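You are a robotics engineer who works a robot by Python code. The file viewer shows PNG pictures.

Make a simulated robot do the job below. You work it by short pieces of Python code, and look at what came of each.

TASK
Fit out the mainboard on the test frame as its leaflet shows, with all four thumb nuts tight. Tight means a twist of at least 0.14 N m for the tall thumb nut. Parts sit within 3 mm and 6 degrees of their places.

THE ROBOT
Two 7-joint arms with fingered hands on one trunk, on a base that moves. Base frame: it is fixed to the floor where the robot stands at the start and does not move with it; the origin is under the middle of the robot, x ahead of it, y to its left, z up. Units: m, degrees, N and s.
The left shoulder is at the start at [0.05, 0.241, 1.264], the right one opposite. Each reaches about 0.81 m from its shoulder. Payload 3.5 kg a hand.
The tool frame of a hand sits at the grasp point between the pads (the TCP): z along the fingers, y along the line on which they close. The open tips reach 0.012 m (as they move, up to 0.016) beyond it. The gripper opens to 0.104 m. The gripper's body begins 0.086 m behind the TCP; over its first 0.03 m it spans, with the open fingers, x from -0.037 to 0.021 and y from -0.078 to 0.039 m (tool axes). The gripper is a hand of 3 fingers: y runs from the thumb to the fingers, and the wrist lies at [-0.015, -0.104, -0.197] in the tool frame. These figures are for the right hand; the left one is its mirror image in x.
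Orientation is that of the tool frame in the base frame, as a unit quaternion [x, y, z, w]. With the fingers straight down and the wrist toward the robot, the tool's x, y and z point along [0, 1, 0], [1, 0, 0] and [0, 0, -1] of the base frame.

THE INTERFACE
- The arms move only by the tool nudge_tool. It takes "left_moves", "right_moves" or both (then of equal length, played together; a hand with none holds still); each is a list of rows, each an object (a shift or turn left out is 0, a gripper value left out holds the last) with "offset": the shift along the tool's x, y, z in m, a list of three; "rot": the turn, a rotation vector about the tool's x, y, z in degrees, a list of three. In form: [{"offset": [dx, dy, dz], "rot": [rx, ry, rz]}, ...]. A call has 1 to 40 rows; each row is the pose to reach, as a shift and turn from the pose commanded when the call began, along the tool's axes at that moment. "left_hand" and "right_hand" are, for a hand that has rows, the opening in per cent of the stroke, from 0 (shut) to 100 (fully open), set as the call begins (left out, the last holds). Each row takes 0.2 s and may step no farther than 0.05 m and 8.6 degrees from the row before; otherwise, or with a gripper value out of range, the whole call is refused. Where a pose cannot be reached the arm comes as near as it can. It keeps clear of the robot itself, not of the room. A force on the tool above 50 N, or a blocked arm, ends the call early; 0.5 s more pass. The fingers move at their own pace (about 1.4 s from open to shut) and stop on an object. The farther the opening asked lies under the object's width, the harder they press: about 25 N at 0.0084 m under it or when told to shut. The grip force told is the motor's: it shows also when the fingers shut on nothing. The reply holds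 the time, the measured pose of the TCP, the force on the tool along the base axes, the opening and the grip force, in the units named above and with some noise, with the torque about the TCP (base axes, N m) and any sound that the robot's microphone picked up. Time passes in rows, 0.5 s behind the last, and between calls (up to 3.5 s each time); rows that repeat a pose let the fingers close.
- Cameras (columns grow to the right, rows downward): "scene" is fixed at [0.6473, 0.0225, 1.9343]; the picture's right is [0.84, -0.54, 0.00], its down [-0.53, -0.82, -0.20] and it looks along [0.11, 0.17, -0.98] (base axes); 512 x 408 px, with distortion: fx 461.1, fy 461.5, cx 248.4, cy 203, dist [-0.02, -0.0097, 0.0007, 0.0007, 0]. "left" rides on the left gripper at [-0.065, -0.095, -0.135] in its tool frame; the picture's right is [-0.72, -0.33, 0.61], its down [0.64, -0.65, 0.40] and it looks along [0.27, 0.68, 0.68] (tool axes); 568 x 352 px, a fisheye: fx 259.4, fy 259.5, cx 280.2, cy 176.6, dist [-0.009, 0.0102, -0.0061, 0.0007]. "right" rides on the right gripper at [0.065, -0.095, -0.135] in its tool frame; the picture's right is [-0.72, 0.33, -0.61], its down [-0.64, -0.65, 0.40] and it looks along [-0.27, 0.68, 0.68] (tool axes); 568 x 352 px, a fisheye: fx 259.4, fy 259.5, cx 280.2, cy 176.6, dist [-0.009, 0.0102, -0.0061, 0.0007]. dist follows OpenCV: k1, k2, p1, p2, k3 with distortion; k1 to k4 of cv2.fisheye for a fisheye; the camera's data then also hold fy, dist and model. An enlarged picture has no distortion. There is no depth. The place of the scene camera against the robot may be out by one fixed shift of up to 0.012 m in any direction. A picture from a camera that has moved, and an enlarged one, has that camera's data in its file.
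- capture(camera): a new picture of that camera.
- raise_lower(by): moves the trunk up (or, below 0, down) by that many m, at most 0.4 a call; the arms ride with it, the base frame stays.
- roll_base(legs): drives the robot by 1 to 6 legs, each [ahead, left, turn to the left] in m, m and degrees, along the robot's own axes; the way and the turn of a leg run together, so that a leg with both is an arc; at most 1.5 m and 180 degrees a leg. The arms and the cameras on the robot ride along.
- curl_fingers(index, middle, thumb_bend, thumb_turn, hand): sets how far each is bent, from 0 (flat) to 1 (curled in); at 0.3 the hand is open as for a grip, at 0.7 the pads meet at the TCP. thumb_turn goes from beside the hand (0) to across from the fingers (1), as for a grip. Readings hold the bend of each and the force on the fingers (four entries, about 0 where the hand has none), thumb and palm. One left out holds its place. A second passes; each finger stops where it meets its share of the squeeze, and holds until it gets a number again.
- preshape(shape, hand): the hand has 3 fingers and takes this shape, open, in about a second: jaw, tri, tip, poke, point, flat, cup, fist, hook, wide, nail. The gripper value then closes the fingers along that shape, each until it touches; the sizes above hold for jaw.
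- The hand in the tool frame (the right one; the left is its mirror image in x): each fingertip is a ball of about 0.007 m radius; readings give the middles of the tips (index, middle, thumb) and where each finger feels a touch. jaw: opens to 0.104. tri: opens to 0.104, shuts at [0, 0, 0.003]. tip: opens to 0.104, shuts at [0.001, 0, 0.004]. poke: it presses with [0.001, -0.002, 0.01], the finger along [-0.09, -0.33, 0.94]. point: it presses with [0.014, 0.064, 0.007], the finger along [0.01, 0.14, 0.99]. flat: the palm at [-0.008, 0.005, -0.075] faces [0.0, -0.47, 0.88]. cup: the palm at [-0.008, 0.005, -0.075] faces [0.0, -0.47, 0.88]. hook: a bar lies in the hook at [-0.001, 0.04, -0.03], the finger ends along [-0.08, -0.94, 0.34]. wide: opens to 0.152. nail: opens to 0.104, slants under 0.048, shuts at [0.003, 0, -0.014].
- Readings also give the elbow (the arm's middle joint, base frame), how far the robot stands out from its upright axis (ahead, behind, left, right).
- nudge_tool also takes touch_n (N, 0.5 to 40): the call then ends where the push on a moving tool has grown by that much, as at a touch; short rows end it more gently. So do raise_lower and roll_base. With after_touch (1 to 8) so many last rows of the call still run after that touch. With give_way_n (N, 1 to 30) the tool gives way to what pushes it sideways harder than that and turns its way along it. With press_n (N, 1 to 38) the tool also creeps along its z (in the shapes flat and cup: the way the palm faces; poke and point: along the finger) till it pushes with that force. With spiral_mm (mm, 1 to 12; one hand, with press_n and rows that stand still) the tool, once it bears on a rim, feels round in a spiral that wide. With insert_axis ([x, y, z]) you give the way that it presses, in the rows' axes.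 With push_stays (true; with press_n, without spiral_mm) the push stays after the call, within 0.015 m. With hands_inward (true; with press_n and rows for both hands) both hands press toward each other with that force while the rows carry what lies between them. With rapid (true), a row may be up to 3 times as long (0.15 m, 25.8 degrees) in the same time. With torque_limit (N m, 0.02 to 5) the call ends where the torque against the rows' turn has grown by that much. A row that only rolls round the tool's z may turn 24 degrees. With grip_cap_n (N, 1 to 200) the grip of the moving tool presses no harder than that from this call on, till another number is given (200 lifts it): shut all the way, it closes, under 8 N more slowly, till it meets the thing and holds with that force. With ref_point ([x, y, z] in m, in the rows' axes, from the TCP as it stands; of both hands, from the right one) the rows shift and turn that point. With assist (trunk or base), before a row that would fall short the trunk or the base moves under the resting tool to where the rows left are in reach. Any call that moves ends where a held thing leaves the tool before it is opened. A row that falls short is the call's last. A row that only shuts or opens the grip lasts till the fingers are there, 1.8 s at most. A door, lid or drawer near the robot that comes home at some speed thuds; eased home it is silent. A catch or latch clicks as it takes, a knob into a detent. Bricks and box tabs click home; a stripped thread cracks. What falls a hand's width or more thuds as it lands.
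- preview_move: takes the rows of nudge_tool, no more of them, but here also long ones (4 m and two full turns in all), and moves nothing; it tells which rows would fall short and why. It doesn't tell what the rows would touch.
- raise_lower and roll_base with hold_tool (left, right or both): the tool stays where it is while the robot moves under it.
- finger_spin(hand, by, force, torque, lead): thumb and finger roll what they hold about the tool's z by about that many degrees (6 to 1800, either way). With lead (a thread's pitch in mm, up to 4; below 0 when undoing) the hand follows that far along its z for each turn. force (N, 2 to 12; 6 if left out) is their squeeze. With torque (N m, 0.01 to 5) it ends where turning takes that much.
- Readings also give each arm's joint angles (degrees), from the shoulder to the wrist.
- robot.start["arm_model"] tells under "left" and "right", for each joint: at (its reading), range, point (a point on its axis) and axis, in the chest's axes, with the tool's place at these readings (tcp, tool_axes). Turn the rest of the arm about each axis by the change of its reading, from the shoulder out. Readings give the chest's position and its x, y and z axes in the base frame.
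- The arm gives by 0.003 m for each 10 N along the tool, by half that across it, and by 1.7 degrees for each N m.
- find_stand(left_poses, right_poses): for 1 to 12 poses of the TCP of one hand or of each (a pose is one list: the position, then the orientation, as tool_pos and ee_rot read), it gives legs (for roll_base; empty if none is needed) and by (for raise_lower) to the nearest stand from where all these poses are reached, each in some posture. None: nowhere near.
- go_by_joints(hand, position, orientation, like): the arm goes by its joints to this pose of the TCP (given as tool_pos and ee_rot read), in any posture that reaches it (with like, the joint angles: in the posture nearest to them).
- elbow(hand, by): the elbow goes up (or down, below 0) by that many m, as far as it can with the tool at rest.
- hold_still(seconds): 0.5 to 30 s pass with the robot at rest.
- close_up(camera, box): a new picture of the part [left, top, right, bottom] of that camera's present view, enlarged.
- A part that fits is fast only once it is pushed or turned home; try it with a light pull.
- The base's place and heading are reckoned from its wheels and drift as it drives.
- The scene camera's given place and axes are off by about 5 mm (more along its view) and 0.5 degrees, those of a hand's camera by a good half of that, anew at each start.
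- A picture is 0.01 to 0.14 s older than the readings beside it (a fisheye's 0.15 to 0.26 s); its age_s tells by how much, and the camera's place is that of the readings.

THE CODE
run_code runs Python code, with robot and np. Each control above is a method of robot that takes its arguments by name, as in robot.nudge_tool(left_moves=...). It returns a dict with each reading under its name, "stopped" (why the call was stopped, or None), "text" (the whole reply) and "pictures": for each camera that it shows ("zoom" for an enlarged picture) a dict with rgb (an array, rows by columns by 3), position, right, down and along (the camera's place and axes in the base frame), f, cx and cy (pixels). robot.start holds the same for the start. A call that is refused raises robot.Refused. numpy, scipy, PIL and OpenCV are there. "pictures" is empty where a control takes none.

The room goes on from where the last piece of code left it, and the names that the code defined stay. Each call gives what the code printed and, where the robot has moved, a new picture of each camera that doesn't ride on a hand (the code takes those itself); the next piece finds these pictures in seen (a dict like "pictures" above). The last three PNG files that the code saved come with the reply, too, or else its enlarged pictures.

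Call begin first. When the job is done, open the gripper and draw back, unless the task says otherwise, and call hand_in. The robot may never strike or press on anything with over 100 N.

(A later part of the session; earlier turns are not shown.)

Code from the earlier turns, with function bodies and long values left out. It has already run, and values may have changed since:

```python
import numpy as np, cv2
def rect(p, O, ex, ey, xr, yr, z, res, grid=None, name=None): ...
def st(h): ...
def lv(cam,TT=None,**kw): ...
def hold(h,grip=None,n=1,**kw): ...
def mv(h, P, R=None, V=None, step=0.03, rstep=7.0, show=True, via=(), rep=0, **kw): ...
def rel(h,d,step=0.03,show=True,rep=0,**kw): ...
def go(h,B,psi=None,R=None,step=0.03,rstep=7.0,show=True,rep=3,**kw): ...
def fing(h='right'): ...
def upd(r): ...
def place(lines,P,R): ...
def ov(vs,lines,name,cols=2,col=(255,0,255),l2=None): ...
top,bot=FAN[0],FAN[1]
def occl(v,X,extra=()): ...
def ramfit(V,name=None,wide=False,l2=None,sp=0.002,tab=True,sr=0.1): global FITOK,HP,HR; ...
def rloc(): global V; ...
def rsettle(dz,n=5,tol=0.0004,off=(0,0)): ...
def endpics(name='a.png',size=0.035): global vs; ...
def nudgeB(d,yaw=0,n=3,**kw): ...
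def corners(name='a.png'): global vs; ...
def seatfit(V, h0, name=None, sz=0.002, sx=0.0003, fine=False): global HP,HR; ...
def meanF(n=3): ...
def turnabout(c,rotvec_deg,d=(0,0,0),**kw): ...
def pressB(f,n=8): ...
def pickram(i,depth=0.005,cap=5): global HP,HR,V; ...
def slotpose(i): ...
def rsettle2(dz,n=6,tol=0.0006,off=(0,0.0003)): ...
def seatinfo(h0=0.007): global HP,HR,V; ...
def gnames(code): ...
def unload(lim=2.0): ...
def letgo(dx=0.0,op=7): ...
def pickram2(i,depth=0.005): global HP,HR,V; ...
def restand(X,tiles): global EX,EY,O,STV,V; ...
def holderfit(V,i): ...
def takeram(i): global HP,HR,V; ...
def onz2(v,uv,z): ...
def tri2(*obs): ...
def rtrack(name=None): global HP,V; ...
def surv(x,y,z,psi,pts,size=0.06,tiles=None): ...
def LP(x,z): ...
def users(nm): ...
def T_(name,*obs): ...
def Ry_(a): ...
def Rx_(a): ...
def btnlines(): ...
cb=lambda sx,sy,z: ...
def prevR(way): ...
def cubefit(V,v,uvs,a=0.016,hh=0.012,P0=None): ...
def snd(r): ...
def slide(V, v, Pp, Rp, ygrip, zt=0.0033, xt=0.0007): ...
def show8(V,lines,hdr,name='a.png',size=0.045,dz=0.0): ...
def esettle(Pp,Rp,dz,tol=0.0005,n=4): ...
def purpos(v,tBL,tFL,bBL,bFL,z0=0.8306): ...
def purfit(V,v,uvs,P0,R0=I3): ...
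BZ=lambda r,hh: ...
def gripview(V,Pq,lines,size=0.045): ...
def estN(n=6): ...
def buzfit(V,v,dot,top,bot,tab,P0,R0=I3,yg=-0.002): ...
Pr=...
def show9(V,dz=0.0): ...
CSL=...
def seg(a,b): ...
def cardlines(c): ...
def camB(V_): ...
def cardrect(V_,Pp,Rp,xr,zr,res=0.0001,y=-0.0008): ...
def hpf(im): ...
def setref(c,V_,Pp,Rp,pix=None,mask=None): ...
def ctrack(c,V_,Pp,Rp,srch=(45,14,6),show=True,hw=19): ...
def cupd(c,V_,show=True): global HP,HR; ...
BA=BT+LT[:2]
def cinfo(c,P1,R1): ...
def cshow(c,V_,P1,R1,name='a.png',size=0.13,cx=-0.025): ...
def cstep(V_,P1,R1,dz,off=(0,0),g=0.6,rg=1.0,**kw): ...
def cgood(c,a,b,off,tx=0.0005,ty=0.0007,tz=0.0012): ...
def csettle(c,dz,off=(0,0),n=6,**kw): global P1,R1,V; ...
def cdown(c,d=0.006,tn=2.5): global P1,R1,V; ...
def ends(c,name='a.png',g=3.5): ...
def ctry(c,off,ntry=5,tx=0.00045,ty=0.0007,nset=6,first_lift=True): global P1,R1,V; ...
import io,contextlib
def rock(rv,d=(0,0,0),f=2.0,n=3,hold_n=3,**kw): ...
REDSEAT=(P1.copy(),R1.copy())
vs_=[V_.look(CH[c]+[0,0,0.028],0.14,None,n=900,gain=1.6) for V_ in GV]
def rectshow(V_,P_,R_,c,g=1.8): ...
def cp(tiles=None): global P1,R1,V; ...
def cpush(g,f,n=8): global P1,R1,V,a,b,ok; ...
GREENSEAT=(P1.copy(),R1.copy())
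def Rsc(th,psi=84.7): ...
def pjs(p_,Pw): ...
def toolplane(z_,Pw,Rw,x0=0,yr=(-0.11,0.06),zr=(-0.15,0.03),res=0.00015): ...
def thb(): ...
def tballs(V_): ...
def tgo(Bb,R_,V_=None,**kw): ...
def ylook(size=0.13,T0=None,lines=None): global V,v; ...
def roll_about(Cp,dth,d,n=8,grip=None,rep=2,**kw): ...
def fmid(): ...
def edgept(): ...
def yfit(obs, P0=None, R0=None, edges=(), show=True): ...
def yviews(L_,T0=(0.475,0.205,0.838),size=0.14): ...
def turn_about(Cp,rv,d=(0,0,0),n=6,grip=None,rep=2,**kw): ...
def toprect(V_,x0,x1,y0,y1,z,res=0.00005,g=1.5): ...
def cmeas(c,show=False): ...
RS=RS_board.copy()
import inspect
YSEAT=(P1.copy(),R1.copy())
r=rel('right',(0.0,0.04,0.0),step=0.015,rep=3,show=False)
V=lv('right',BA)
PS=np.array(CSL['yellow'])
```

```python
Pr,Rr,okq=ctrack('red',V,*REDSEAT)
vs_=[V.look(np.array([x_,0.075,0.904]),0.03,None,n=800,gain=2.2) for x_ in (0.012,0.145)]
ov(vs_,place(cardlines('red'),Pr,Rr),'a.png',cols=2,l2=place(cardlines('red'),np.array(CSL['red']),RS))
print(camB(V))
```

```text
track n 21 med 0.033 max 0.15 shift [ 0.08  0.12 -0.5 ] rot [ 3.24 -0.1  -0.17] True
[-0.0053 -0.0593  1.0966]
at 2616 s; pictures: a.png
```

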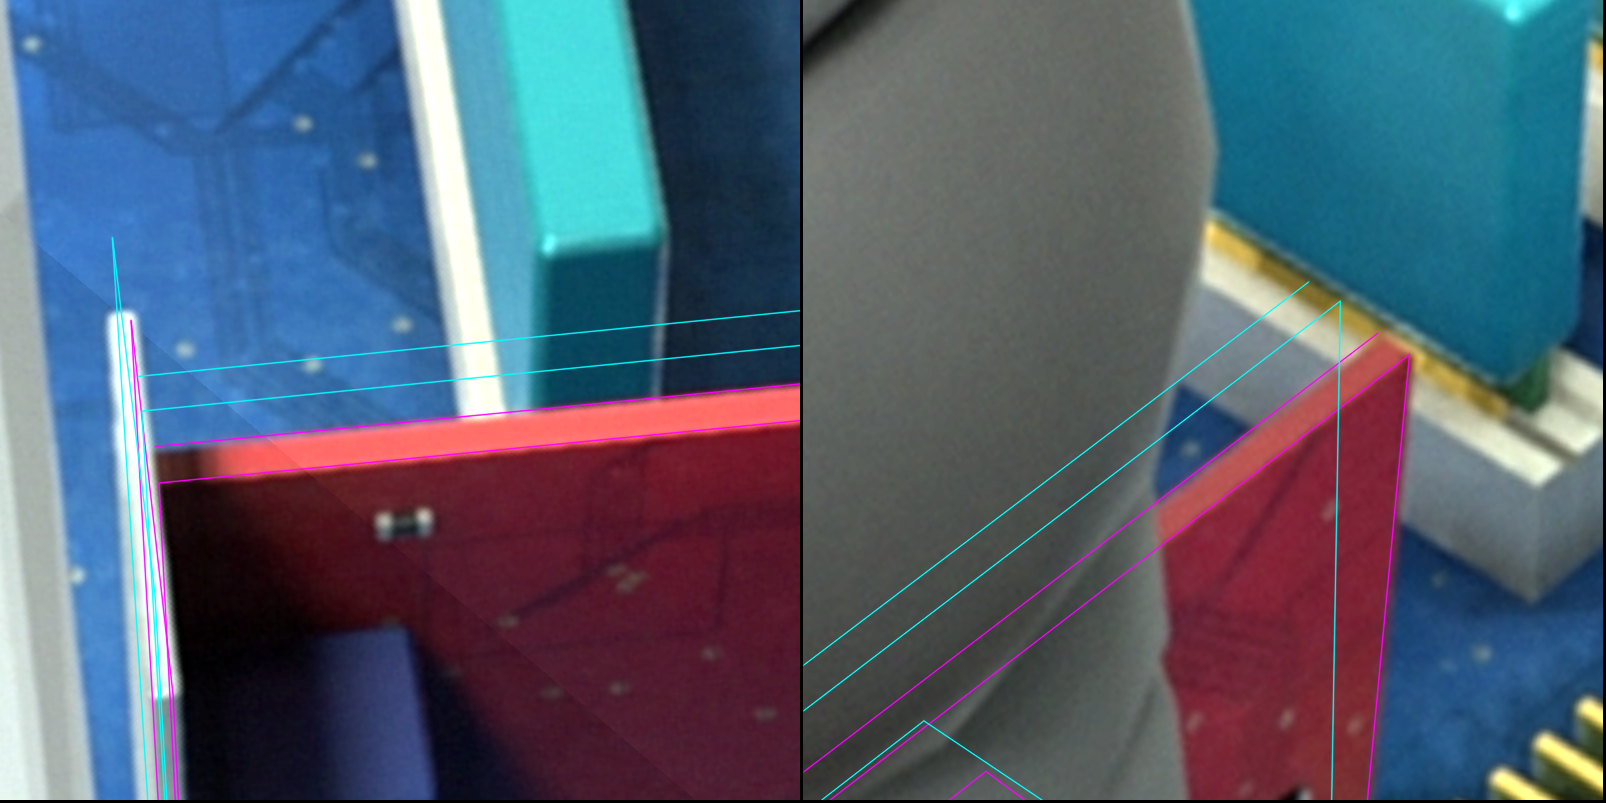

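```python
CP={'yellow':YSEAT,'green':GREENSEAT,'red':(Pr,Rr)}
def allcards(names=('yellow','green','red'),name='a.png'):
    global V,PS
    with contextlib.redirect_stdout(io.StringIO()) as so_:
        V=lv('right',BA)
    print('loc',V.loc)
    V.look(np.array([0.07,0.045,0.88]),0.18,name,n=1100,gain=2.0)
    for cc in names:
        PS=np.array(CSL[cc])
        with contextlib.redirect_stdout(io.StringIO()) as so_:
            Pq,Rq,okq=ctrack(cc,V,CP[cc][0],CP[cc][1])
        print(cc,okq,so_.getvalue().strip()[:40]); cinfo(cc,Pq,Rq)
        xl,xr={'red':(-80,70.2),'green':(-55,55),'yellow':(-48.2,51.8)}[cc]
        print('    top dev L',np.round((RS.T@(Pq+Rq@np.array([xl,0,54])/1000-PS))*1000-[xl,0,54],2),'R',np.round((RS.T@(Pq+Rq@np.array([xr,0,54])/1000-PS))*1000-[xr,0,54],2))
        if okq: CP[cc]=(Pq,Rq)
allcards()
r=robot.hold_still(seconds=30); 
try: upd(r)
except Exception as e: print('no upd',e)
hold('right',n=1)
allcards()
```

```text
loc True
yellow True track n 24 med 0.058 max 0.19 shift [-0.
  tabL [-10.42   0.16  -6.31] tabR [ 9.58 -0.16 -6.34] rot [ 2.1   0.05 -0.91]
    top dev L [-0.36 -1.43 -0.29] R [-0.37 -3.01 -0.44]
green True track n 26 med 0.049 max 0.19 shift [-0.
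  tabL [-16.76   0.07  -5.89] tabR [17.24 -0.32 -5.94] rot [-2.08  0.1  -0.65]
    top dev L [0.35 2.67 0.12] R [ 0.34  1.43 -0.03]
red True track n 21 med 0.03 max 0.16 shift [ 0.0
  tabL [-41.52   1.02  -6.84] tabR [42.48  0.66 -6.85] rot [ 3.58 -0.03 -0.24]
    top dev L [ 0.47 -2.57 -0.96] R [ 0.47 -3.21 -0.97]
loc True
yellow True track n 24 med 0.069 max 0.21 shift [ 0.
  tabL [-10.39   0.17  -6.38] tabR [ 9.61 -0.15 -6.4 ] rot [ 2.09  0.02 -0.91]
    top dev L [-0.36 -1.42 -0.39] R [-0.37 -3.   -0.48]
green True track n 26 med 0.048 max 0.25 shift [ 0.
  tabL [-16.72   0.11  -6.01] tabR [17.28 -0.28 -6.03] rot [-2.07  0.05 -0.66]
    top dev L [ 0.34  2.72 -0.04] R [ 0.33  1.45 -0.09]
red True track n 22 med 0.033 max 0.16 shift [-0.
  tabL [-41.54   1.05  -6.87] tabR [42.46  0.75 -6.84] rot [ 3.59 -0.05 -0.2 ]
    top dev L [ 0.42 -2.58 -1.01] R [ 0.42 -3.11 -0.94]
at 2647 s; pictures: scene, a.png
```

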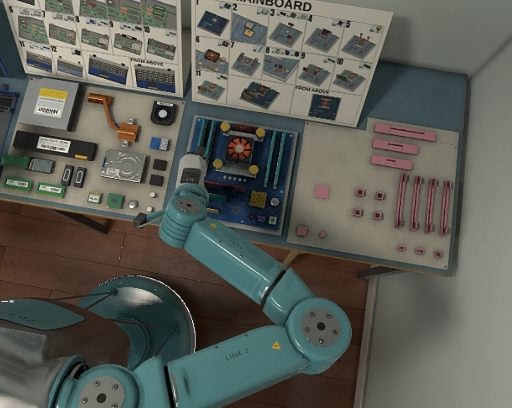

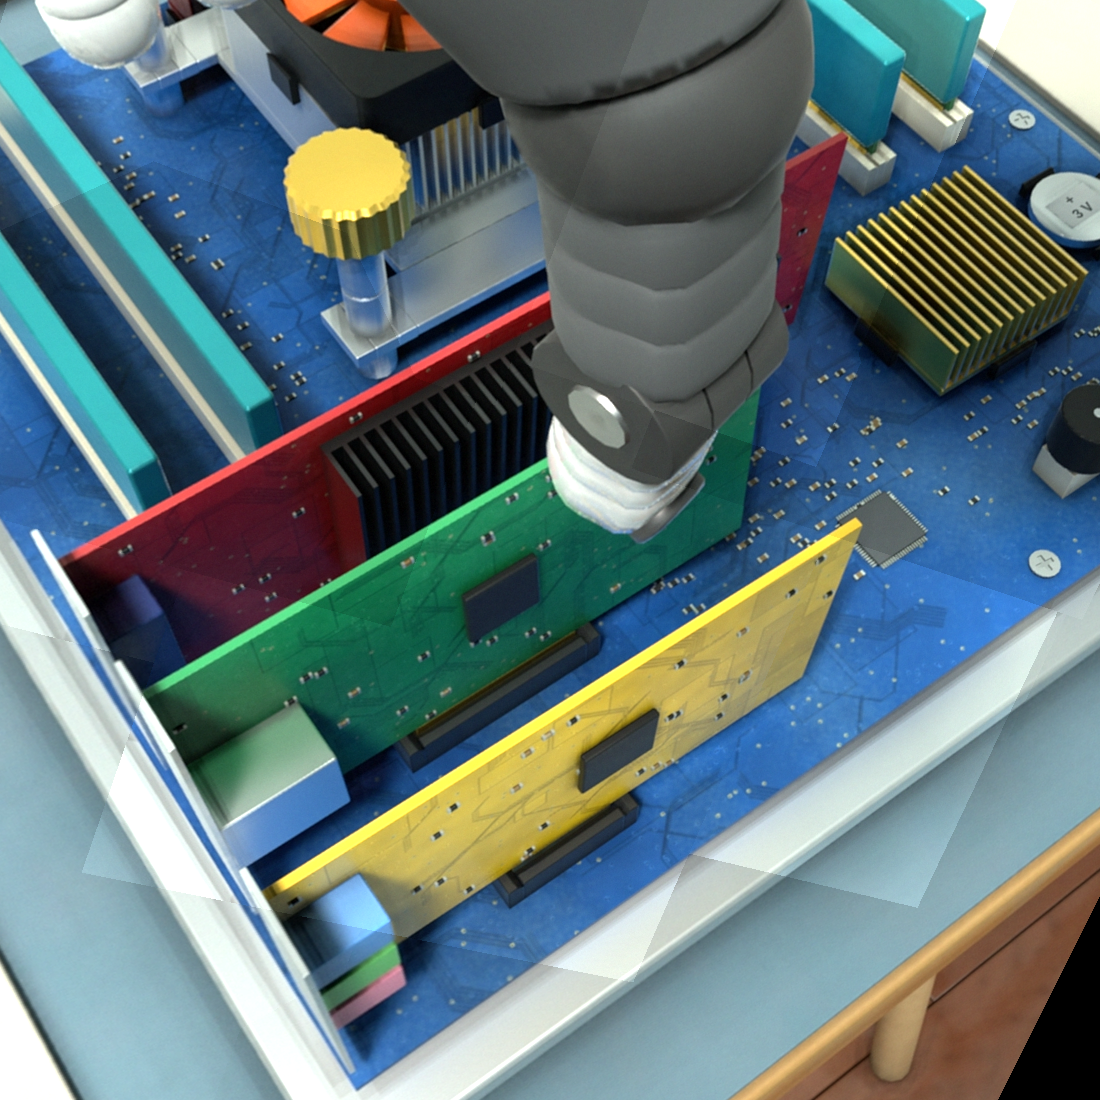

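```python
ks=[k for k in globals() if k.isupper() and not k.startswith('_')]
for k in ks:
    v_=globals()[k]
    try:
        if isinstance(v_,(int,float)) or (isinstance(v_,(np.ndarray,list,tuple)) and np.size(np.array(v_,dtype=float))<=12): print(k,np.round(np.array(v_,float),4).tolist(),end=' | ')
        elif isinstance(v_,dict) and len(v_)<8 and len(str(v_))<400: print(k,v_,end=' | ')
    except Exception as e: pass
print()
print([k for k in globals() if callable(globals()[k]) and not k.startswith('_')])
```

```text
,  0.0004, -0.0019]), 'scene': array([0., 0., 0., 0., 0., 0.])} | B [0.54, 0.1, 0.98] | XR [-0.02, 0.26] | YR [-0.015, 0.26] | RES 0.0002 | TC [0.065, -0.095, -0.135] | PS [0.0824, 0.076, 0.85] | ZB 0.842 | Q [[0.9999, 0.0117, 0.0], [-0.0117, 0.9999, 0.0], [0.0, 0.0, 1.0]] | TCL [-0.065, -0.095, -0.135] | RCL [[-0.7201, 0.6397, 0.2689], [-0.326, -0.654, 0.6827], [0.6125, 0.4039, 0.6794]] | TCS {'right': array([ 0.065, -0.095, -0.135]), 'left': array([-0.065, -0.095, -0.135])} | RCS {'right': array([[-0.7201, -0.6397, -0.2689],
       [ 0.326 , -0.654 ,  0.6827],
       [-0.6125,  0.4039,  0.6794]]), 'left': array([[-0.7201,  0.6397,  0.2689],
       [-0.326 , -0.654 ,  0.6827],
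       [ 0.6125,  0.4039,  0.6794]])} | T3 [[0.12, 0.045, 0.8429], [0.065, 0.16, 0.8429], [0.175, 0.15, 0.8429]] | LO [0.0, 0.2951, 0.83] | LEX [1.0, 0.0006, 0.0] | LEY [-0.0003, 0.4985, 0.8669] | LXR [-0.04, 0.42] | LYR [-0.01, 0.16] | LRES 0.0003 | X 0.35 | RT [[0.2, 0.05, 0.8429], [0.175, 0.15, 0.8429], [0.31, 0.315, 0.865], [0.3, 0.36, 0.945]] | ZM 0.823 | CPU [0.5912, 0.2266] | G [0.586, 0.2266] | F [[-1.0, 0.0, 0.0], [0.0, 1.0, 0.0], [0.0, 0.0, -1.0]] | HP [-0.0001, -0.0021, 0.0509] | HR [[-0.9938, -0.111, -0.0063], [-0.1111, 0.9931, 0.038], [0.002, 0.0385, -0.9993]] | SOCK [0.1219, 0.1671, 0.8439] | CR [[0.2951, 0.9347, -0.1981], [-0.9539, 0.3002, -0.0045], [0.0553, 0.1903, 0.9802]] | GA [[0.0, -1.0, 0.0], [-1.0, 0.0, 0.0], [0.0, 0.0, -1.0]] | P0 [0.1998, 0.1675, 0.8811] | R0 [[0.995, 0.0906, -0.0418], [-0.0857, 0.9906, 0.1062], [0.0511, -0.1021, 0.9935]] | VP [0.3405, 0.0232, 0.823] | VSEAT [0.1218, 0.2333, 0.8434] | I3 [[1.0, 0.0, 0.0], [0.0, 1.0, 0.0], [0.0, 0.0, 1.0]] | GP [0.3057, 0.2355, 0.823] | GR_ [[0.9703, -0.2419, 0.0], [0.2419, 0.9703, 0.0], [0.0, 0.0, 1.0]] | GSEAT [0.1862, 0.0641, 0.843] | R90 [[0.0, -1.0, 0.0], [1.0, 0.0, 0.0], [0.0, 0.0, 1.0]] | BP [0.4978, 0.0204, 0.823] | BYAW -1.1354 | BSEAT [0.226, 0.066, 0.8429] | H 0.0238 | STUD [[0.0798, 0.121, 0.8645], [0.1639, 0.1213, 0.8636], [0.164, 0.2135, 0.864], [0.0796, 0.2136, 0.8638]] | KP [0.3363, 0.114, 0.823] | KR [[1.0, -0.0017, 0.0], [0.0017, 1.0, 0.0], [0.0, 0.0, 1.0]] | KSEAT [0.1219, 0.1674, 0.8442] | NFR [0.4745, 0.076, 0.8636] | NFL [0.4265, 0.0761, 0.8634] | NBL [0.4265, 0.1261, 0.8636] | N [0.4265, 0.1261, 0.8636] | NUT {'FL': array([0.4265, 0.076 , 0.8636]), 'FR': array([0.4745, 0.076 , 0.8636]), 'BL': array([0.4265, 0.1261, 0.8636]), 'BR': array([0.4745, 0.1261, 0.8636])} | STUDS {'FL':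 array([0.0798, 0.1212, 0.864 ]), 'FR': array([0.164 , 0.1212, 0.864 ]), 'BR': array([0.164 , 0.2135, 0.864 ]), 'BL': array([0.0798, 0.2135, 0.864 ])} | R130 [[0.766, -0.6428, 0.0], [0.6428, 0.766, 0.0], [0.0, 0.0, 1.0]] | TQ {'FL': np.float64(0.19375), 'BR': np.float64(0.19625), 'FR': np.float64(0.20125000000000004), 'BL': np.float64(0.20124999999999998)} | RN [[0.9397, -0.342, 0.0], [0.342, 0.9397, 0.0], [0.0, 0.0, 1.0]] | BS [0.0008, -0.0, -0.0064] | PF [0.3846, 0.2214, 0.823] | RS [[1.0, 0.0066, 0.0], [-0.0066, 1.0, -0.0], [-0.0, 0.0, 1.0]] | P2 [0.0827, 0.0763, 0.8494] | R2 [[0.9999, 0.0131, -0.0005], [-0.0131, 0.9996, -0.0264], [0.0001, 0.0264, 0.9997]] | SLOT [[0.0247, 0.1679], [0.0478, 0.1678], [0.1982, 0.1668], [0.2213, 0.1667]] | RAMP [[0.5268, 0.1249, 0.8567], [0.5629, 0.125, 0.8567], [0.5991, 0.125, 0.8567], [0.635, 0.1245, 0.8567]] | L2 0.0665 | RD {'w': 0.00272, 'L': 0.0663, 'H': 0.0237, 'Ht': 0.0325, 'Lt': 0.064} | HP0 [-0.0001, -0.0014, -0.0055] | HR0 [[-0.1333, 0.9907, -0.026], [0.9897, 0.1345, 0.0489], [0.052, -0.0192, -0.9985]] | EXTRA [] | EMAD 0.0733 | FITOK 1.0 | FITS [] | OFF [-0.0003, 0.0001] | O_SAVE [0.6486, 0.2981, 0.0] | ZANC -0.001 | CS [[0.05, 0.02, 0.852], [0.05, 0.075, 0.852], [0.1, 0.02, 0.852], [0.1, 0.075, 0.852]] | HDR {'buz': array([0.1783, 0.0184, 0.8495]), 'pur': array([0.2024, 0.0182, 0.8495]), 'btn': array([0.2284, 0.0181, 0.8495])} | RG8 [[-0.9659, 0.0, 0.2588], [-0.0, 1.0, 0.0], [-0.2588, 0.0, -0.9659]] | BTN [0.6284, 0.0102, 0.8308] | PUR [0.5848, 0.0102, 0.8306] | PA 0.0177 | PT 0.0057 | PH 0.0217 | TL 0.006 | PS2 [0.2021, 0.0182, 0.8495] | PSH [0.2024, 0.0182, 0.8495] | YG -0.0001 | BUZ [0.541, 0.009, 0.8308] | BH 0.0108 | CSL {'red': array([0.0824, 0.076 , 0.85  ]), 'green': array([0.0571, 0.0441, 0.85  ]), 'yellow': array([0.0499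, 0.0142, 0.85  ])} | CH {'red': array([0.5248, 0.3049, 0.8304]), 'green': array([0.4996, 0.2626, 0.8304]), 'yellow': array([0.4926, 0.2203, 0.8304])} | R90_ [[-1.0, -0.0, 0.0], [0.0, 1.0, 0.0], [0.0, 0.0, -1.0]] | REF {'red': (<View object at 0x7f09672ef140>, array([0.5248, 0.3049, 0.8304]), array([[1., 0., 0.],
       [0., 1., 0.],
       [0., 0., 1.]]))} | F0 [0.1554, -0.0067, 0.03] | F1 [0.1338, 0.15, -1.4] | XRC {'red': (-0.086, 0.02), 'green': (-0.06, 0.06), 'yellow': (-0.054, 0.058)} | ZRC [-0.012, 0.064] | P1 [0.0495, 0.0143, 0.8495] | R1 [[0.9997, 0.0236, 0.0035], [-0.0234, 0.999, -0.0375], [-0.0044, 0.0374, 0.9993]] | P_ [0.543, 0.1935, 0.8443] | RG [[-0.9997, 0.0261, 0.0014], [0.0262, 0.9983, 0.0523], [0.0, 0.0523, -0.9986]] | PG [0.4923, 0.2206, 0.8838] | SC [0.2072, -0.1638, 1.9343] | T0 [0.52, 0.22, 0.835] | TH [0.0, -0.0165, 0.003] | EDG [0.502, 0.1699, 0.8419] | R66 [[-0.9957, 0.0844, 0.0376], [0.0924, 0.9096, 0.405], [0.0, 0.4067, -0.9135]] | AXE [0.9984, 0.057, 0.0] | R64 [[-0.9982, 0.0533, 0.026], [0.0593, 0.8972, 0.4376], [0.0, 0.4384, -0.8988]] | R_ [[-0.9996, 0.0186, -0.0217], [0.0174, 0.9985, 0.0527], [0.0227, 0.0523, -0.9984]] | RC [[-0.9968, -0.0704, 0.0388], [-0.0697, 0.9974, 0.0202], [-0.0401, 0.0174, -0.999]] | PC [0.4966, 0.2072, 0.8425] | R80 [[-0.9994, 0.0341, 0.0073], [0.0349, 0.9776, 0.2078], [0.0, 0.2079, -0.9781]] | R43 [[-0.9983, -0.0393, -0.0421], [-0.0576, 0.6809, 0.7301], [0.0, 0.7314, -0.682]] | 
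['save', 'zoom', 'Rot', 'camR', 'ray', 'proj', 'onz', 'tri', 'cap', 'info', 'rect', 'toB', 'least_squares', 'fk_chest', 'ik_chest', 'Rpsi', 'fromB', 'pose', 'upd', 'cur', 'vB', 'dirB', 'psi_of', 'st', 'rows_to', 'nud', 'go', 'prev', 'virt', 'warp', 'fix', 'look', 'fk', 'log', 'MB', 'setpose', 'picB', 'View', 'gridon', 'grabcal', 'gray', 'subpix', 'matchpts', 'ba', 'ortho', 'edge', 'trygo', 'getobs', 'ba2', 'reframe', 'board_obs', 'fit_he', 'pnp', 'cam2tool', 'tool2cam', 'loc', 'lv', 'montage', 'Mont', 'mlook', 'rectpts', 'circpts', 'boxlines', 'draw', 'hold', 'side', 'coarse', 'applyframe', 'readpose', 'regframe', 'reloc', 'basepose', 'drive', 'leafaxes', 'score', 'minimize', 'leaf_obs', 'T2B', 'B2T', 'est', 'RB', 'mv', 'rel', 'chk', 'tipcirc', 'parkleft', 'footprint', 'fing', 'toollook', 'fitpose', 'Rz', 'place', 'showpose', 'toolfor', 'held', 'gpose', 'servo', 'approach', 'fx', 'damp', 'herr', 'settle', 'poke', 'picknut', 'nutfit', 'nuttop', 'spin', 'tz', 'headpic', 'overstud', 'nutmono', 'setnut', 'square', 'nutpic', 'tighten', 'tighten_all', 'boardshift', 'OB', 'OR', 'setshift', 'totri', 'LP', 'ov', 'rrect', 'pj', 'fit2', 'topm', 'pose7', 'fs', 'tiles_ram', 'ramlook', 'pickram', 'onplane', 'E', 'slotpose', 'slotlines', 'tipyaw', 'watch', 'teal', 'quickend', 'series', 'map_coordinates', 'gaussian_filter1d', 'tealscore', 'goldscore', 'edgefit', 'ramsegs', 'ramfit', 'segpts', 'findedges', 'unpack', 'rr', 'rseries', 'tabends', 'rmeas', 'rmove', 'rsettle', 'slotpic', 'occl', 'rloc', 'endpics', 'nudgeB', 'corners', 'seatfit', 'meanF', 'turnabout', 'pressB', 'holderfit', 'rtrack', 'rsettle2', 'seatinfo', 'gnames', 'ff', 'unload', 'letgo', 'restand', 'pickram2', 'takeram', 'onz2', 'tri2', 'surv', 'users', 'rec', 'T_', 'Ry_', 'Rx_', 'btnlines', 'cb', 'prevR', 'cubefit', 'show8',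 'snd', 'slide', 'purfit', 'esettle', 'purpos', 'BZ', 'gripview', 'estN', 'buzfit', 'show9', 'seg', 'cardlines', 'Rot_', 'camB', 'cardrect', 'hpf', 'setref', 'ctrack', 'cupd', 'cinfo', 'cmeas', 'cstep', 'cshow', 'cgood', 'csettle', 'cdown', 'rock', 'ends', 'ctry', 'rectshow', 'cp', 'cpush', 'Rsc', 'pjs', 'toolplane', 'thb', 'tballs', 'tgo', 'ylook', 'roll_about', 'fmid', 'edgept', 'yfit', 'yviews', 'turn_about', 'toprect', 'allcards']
at 2647 s; pictures: none, as the robot has not moved
```

```python
r=robot.preshape(shape='poke',hand='right'); upd(r); fing()
def ctop(cc,x0=0.0): 
    Pq,Rq=CP[cc][:2]; return Pq+Rq@np.array([x0,0,0.054])
def tipto(T,**kw):
    V_=lv('right',BA); tb_=tballs(V_)[0]
    return mv('right',V_.P+np.array(T)-tb_,V_.Rt,V_,step=kw.pop('step',0.01),rep=3,show=False,**kw)
r=tipto(ctop('red')+[0,0,0.035]); print(r['stopped']); st('right')
allcards(); print(tballs(V))
```

```text
poke open 0.0001 grip 0.0 ff [0.0, 0.0, 0.1, 0.0, 0.0, 0.1] tips [[1.7, 2.0, 2.8], [-9.0, -2.8, -42.3], [10.3, 1.5, -38.0]] touch None
loc right [88, 83] rms 0.25 sd [0.24 0.16 0.27] tcp [ 50.2   53.64 969.58] vs read [-0.2  0.1 -0.6] rot [-0.12 -0.01 -0.01]
None
right B [ 83.9  69.6 940.9] psi 94.9 z [ 0.001  0.071 -0.998] F [0.6 0.1 0. ] T [-0.02 -0.01  0.01] open 0.0001 grip 0.1 q [64, 68, -86, 121, 28, -54, 69] elb [ 314. -216. 1210.] stop None
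loc True
yellow True track n 24 med 0.048 max 0.2 shift [-0.2
  tabL [-10.68   0.19  -6.04] tabR [ 9.32 -0.13 -6.07] rot [ 2.15  0.04 -0.93]
    top dev L [-0.64 -1.44 -0.04] R [-0.65 -3.05 -0.16]
green True track n 26 med 0.074 max 0.29 shift [-0.
  tabL [-17.04  -0.02  -5.38] tabR [16.95 -0.35 -5.54] rot [-1.91  0.3  -0.56]
    top dev L [0.27 2.36 0.77] R [0.26 1.28 0.24]
red True track n 21 med 0.027 max 0.21 shift [-0.
  tabL [-41.83   0.83  -6.44] tabR [42.17  0.52 -6.52] rot [ 3.64  0.02 -0.21]
    top dev L [ 0.21 -2.84 -0.53] R [ 0.21 -3.39 -0.67]
[array([0.0829, 0.0706, 0.9377]), array([0.0945, 0.0649, 0.9874]), array([0.0788, 0.064 , 0.9808])]
at 2650 s; pictures: scene, a.png
```

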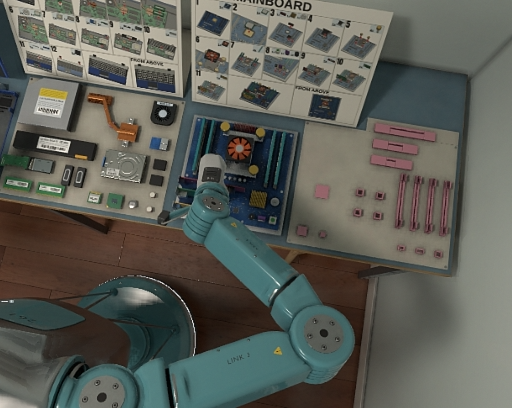

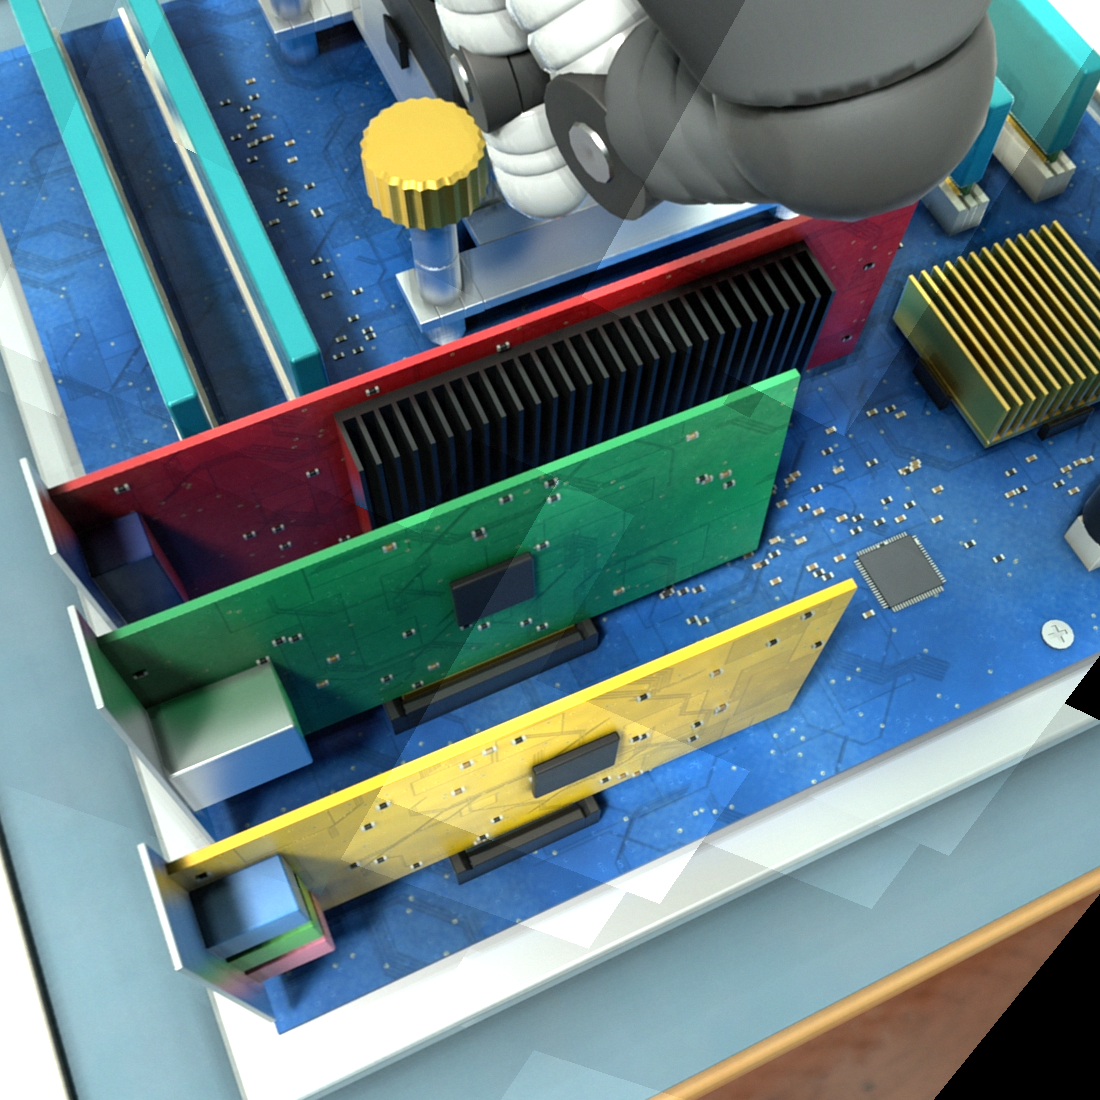

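```python
def topdev(cc):
    Pq,Rq=CP[cc][:2]; return (RS.T@(Pq+Rq@np.array([0,0,0.054])-np.array(CSL[cc])))-[0,0,0.054]
def quiet(fn,*a_,**k_):
    with contextlib.redirect_stdout(io.StringIO()): return fn(*a_,**k_)
def landon(cc,dy0):
    T=ctop(cc); T[2]=0.904
    for zz in (0.014,0.0105):
        r=quiet(tipto,T+[0,dy0,zz],step=0.005,touch_n=2); print(r['stopped'])
    V_=quiet(lv,'right',BA); print('ball-top',((tballs(V_)[0]-T)*1000).round(1))
    r=rel('right',(0,0,-0.007),step=0.001,touch_n=1.5,show=False); print(r['stopped'])
    pressB(3,4); st('right'); fing()
    allcards((cc,)); print('ball-top',((tballs(V)[0]-ctop(cc))*1000).round(1))
landon('red',-0.0005)
```

```text
None
None
ball-top [ 0.2 -0.4 10.6]
stopped in row 8 (right hand): the force on the tool changed by as much as was asked; the commanded pose now lies on the row's line, as far along as the tool got
right B [ 86.2  71.5 911.9] psi 94.9 z [ 0.001  0.072 -0.997] F [ 0.7 -0.3  4. ] T [-0.01 -0.01  0.  ] open 0.0001 grip 0.1 q [60, 66, -87, 117, 24, -51, 71] elb [ 312. -216. 1199.] stop None
poke open 0.0001 grip 0.1 ff [3.7, 0.0, 0.0, 0.0, 0.1, 0.0] tips [[1.8, -1.6, 1.0], [-10.0, -2.6, -47.2], [5.7, -3.9, -41.2]] touch [[0.0028, -0.0009, 0.008], None, None]
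loc True
red True track n 16 med 0.033 max 0.15 shift [ 0.
  tabL [-41.72   0.89  -6.59] tabR [42.28  0.64 -6.61] rot [ 4.28 -0.02 -0.17]
    top dev L [ 0.28 -3.47 -0.75] R [ 0.28 -3.92 -0.78]
ball-top [ 2.  -2.4  7.8]
at 2656 s; pictures: scene, a.png
```

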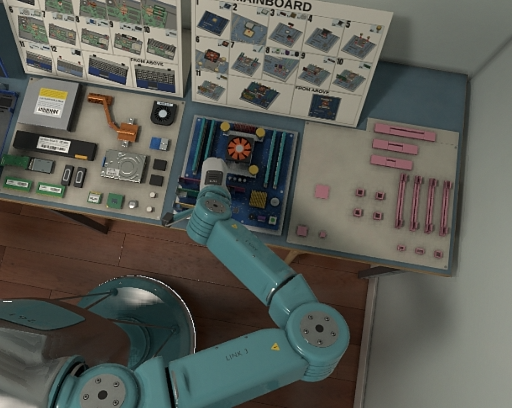

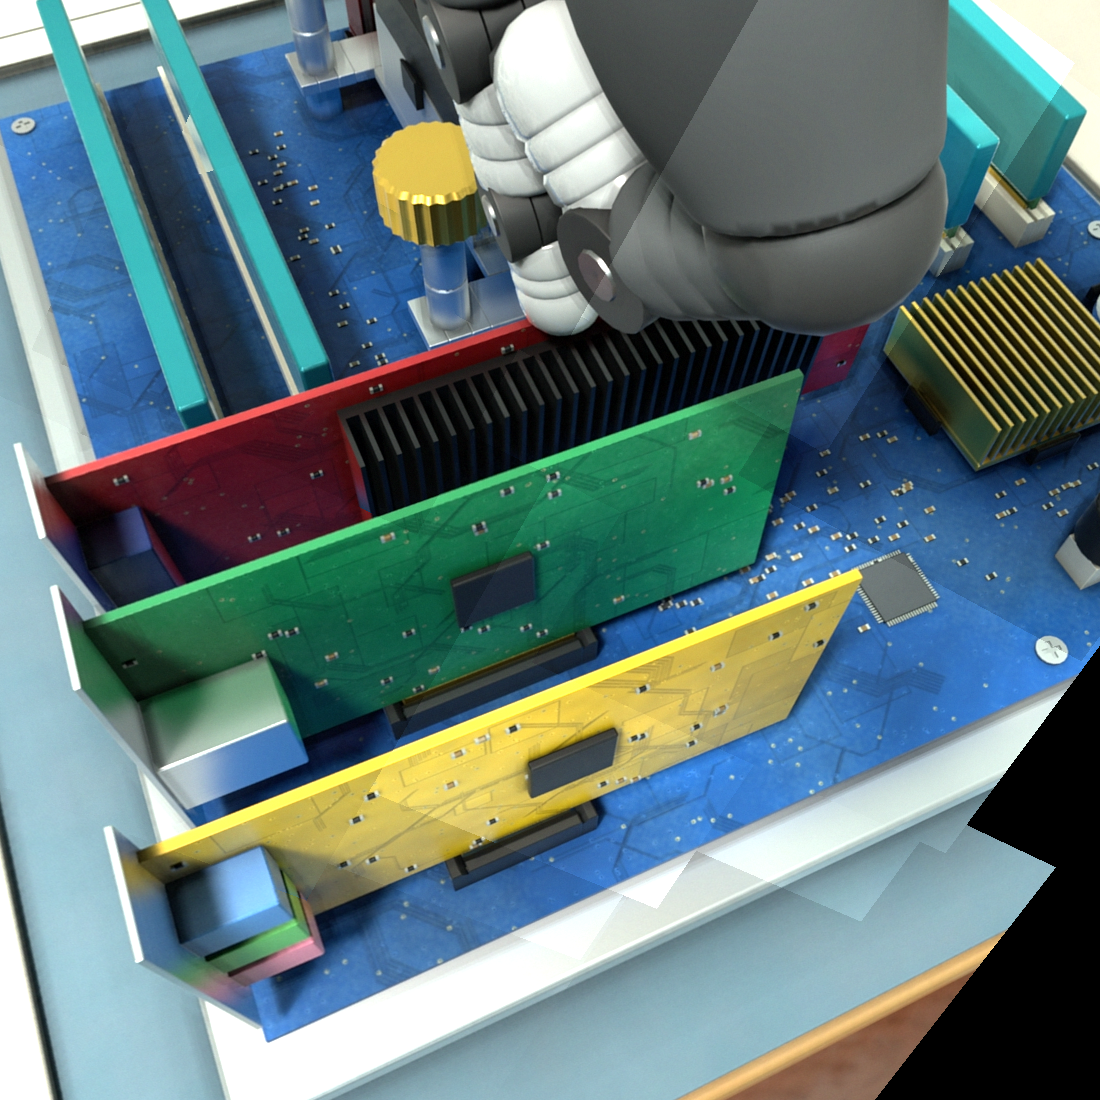

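```python
def uprights(cc,tgt=0.0,n=5,f=3):
    for i in range(n):
        e_=tgt-topdev(cc)[1]
        if abs(e_)<0.0005: break
        r=rock((0,0,0),(0,float(np.clip(e_*0.8,-0.002,0.002)),0),f=f,n=3,hold_n=2); st('right')
        if r['stopped']: break
        allcards((cc,)); print('ball-top',((tballs(V)[0]-ctop(cc))*1000).round(1))
uprights('red',0.0004,n=4); fing()
```

```text
right B [ 86.2  72.8 913.9] psi 95.1 z [-0.001  0.07  -0.998] F [-0.5 -1.1  2.9] T [ 0.01 -0.   -0.01] open 0.0001 grip 0.1 q [61, 66, -86, 117, 24, -51, 70] elb [ 309. -214. 1196.] stop None
loc True
red True track n 11 med 0.083 max 0.15 shift [-0.
  tabL [-42.06  -1.08  -3.14] tabR [41.91 -2.99 -4.33] rot [ 1.45  0.79 -1.31]
    top dev L [ 0.77 -1.74  3.38] R [ 0.72 -5.16  1.24]
ball-top [0.8 3.9 3. ]
right B [ 87.   75.4 912.7] psi 95.1 z [-0.001  0.07  -0.998] F [-0.8  0.1  3.4] T [-0.04  0.01  0.03] open 0.0001 grip 0.1 q [61, 66, -86, 117, 24, -51, 70] elb [ 310. -210. 1197.] stop None
loc True
red True track n 18 med 0.028 max 0.15 shift [ 0.
  tabL [-41.9    0.47  -6.37] tabR [42.1   0.44 -6.48] rot [ 0.57  0.07 -0.02]
    top dev L [ 0.18 -0.11 -0.33] R [ 0.18 -0.17 -0.52]
ball-top [ 1.1 -0.1  5.4]
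right B [ 86.6  76.4 913.3] psi 95.1 z [ 0.     0.072 -0.997] F [ 0.1 -0.5  2.6] T [ 0.01 -0.03  0.03] open 0.0001 grip 0.0 q [61, 66, -86, 116, 24, -51, 70] elb [ 306. -212. 1197.] stop None
loc True
red True track n 18 med 0.029 max 0.17 shift [ 0.
  tabL [-41.84   0.42  -6.5 ] tabR [42.16  0.36 -6.49] rot [-2.11  0.   -0.04]
    top dev L [ 0.15  2.66 -0.55] R [ 0.15  2.55 -0.52]
ball-top [ 0.7 -1.5  6. ]
right B [ 86.8  73.3 911.7] psi 95.1 z [ 0.     0.072 -0.997] F [-0.5 -0.3  1.8] T [ 0.01 -0.    0.  ] open 0.0001 grip 0.1 q [60, 66, -86, 117, 24, -51, 70] elb [ 309. -214. 1198.] stop None
loc True
red True track n 18 med 0.031 max 0.24 shift [ 0.
  tabL [-41.69   0.8   -6.56] tabR [42.31  0.67 -6.7 ] rot [ 2.43  0.07 -0.09]
    top dev L [ 0.4  -1.68 -0.56] R [ 0.4  -1.92 -0.8 ]
ball-top [ 0.6 -2.3  6.7]
poke open 0.0001 grip 0.1 ff [2.3, 0.0, 0.1, 0.1, 0.0, 0.0] tips [[2.9, -2.4, 1.4], [-10.0, -2.6, -47.2], [5.7, -3.9, -41.2]] touch [[0.0023, -0.0019, 0.0082], None, None]
at 2662 s; pictures: scene, a.png
```

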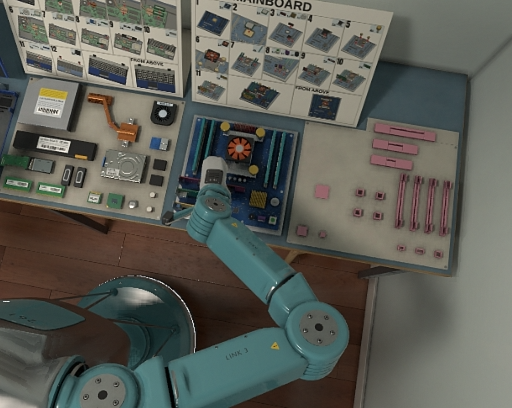

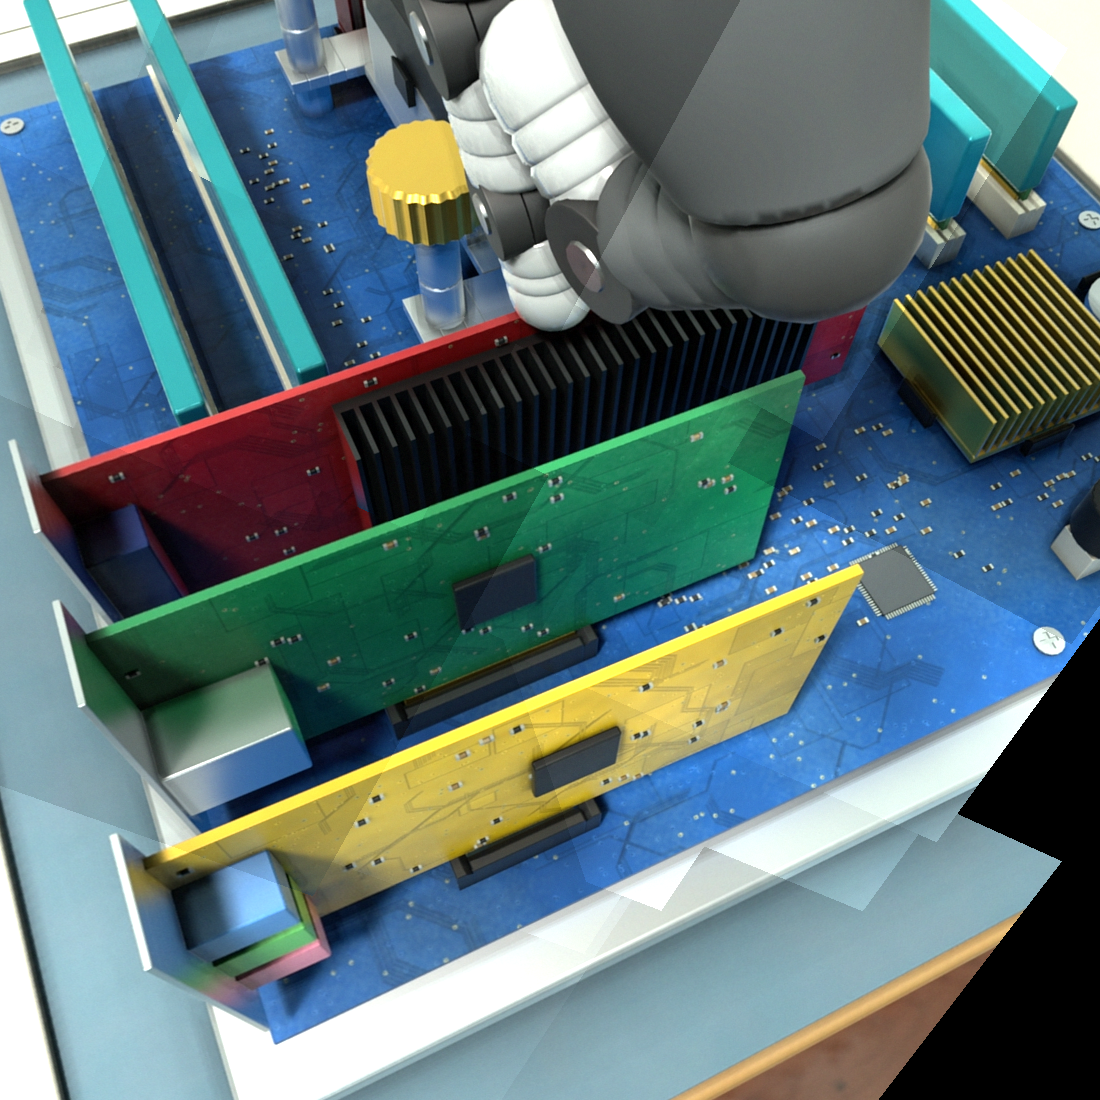

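```python
def uprights(cc,tgt=0.0,n=5,f=2,g=0.4,tol=0.0007):
    for i in range(n):
        e_=tgt-topdev(cc)[1]
        if abs(e_)<tol: return True
        r=rock((0,0,0),(0,float(np.clip(e_*g,-0.001,0.001)),0),f=f,n=2,hold_n=2)
        if r['stopped']: break
        quiet(allcards,(cc,)); print(' topdev',(topdev(cc)*1000).round(2),'ball-top',((tballs(V)[0]-ctop(cc))*1000).round(1))
    return abs(tgt-topdev(cc)[1])<tol
print(uprights('red',0.0005,n=6))
rel('right',(0,0,0.008),step=0.001,rep=2,show=False); st('right')
allcards(('red',))
```

```text
topdev [ 0.16  0.87 -0.67] ball-top [0.3 0.4 5.4]
True
right B [ 86.7  75.8 918.3] psi 94.9 z [ 0.001  0.071 -0.998] F [1.  0.3 1.1] T [ 0.02  0.03 -0.02] open 0.0001 grip 0.2 q [61, 66, -86, 118, 25, -52, 69] elb [ 310. -215. 1198.] stop None
loc True
red True track n 21 med 0.031 max 0.14 shift [ 0.
  tabL [-41.71   0.52  -6.59] tabR [42.29  0.38 -6.49] rot [-0.9  -0.06 -0.09]
    top dev L [ 0.22  1.53 -0.64] R [ 0.22  1.28 -0.46]
at 2665 s; pictures: scene, a.png
```

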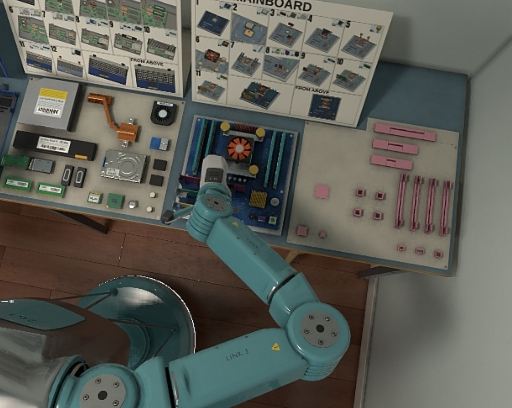

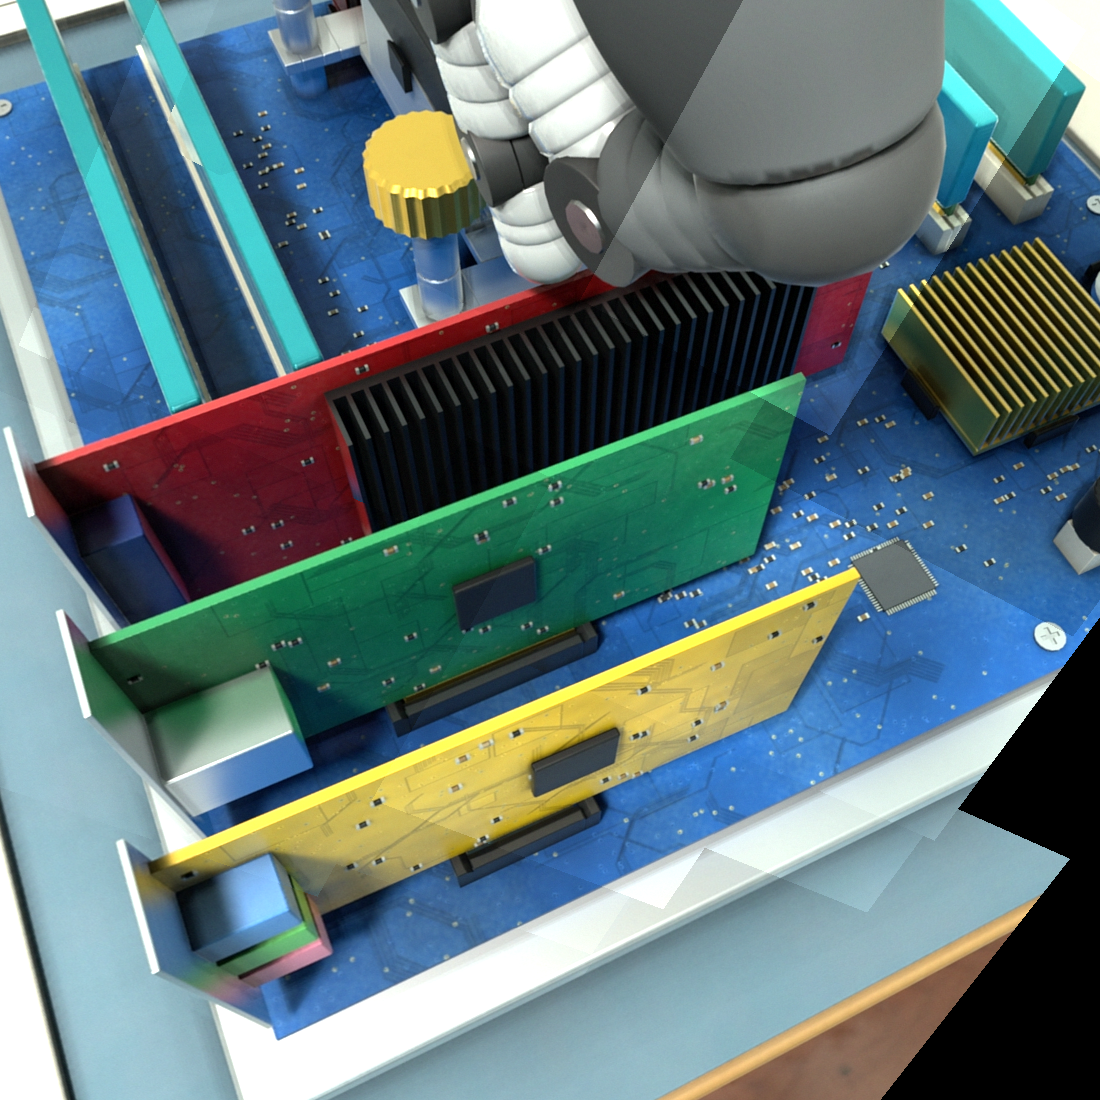

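```python
rel('right',(0,0,0.012),step=0.006,rep=1,show=False)
quiet(tipto,ctop('green')+[0,0,0.025])
quiet(allcards)
def landon(cc,dy0):
    T=ctop(cc); T[2]=0.904
    for zz in (0.014,0.0105):
        r=quiet(tipto,T+[0,dy0,zz],step=0.005,touch_n=2)
    V_=quiet(lv,'right',BA); print('ball-top',((tballs(V_)[0]-T)*1000).round(1))
    r=rel('right',(0,0,-0.007),step=0.001,touch_n=1.5,show=False); print(r['stopped'])
    pressB(2,3); st('right')
    allcards((cc,)); print('ball-top',((tballs(V)[0]-ctop(cc))*1000).round(1))
landon('green',0.0003)
print(uprights('green',0.0,n=7))
rel('right',(0,0,0.008),step=0.001,rep=2,show=False); st('right')
allcards()
```

```text
ball-top [ 0.3 -0.1 10.2]
stopped in row 8 (right hand): the force on the tool changed by as much as was asked; the commanded pose now lies on the row's line, as far along as the tool got
right B [ 59.   42.8 911.9] psi 94.9 z [ 0.001  0.072 -0.997] F [-0.   0.8  1.2] T [-0.01  0.    0.04] open 0.0001 grip 0.0 q [57, 65, -86, 124, 19, -58, 75] elb [ 307. -216. 1188.] stop None
loc True
green True track n 19 med 0.082 max 0.2 shift [-0.0
  tabL [-16.87   1.02  -5.76] tabR [17.12  0.13 -5.83] rot [ 1.83  0.09 -1.5 ]
    top dev L [0.22 0.09 0.29] R [ 0.18 -2.79  0.05]
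ball-top [-1.1 -1.4  6. ]
 topdev [0.33 1.09 0.05] ball-top [-1.2  1.5  5.4]
 topdev [ 0.38 -0.25 -0.26] ball-top [ 0.4 -1.2  6.1]
True
right B [ 59.5  44.2 921.6] psi 94.9 z [ 0.     0.068 -0.998] F [-0.1  0.3  0.7] T [ 0.01 -0.01  0.  ] open 0.0001 grip 0.1 q [58, 66, -85, 125, 20, -59, 74] elb [ 311. -216. 1191.] stop None
loc True
yellow True track n 25 med 0.052 max 0.09 shift [-0.
  tabL [-10.71   0.12  -6.23] tabR [ 9.29 -0.2  -6.27] rot [ 0.96  0.1  -0.91]
    top dev L [-0.61 -0.29 -0.17] R [-0.62 -1.87 -0.36]
green True track n 26 med 0.094 max 0.28 shift [-0.
  tabL [-16.83   0.11  -6.27] tabR [17.17  0.25 -6.3 ] rot [-0.21  0.05  0.24]
    top dev L [ 0.22  0.17 -0.24] R [ 0.22  0.63 -0.34]
red True track n 14 med 0.035 max 0.19 shift [-0.
  tabL [-41.66   0.8   -6.53] tabR [42.34  0.64 -6.43] rot [ 0.47 -0.08 -0.11]
    top dev L [ 0.26  0.39 -0.58] R [ 0.26  0.09 -0.39]
at 2678 s; pictures: scene, a.png
```

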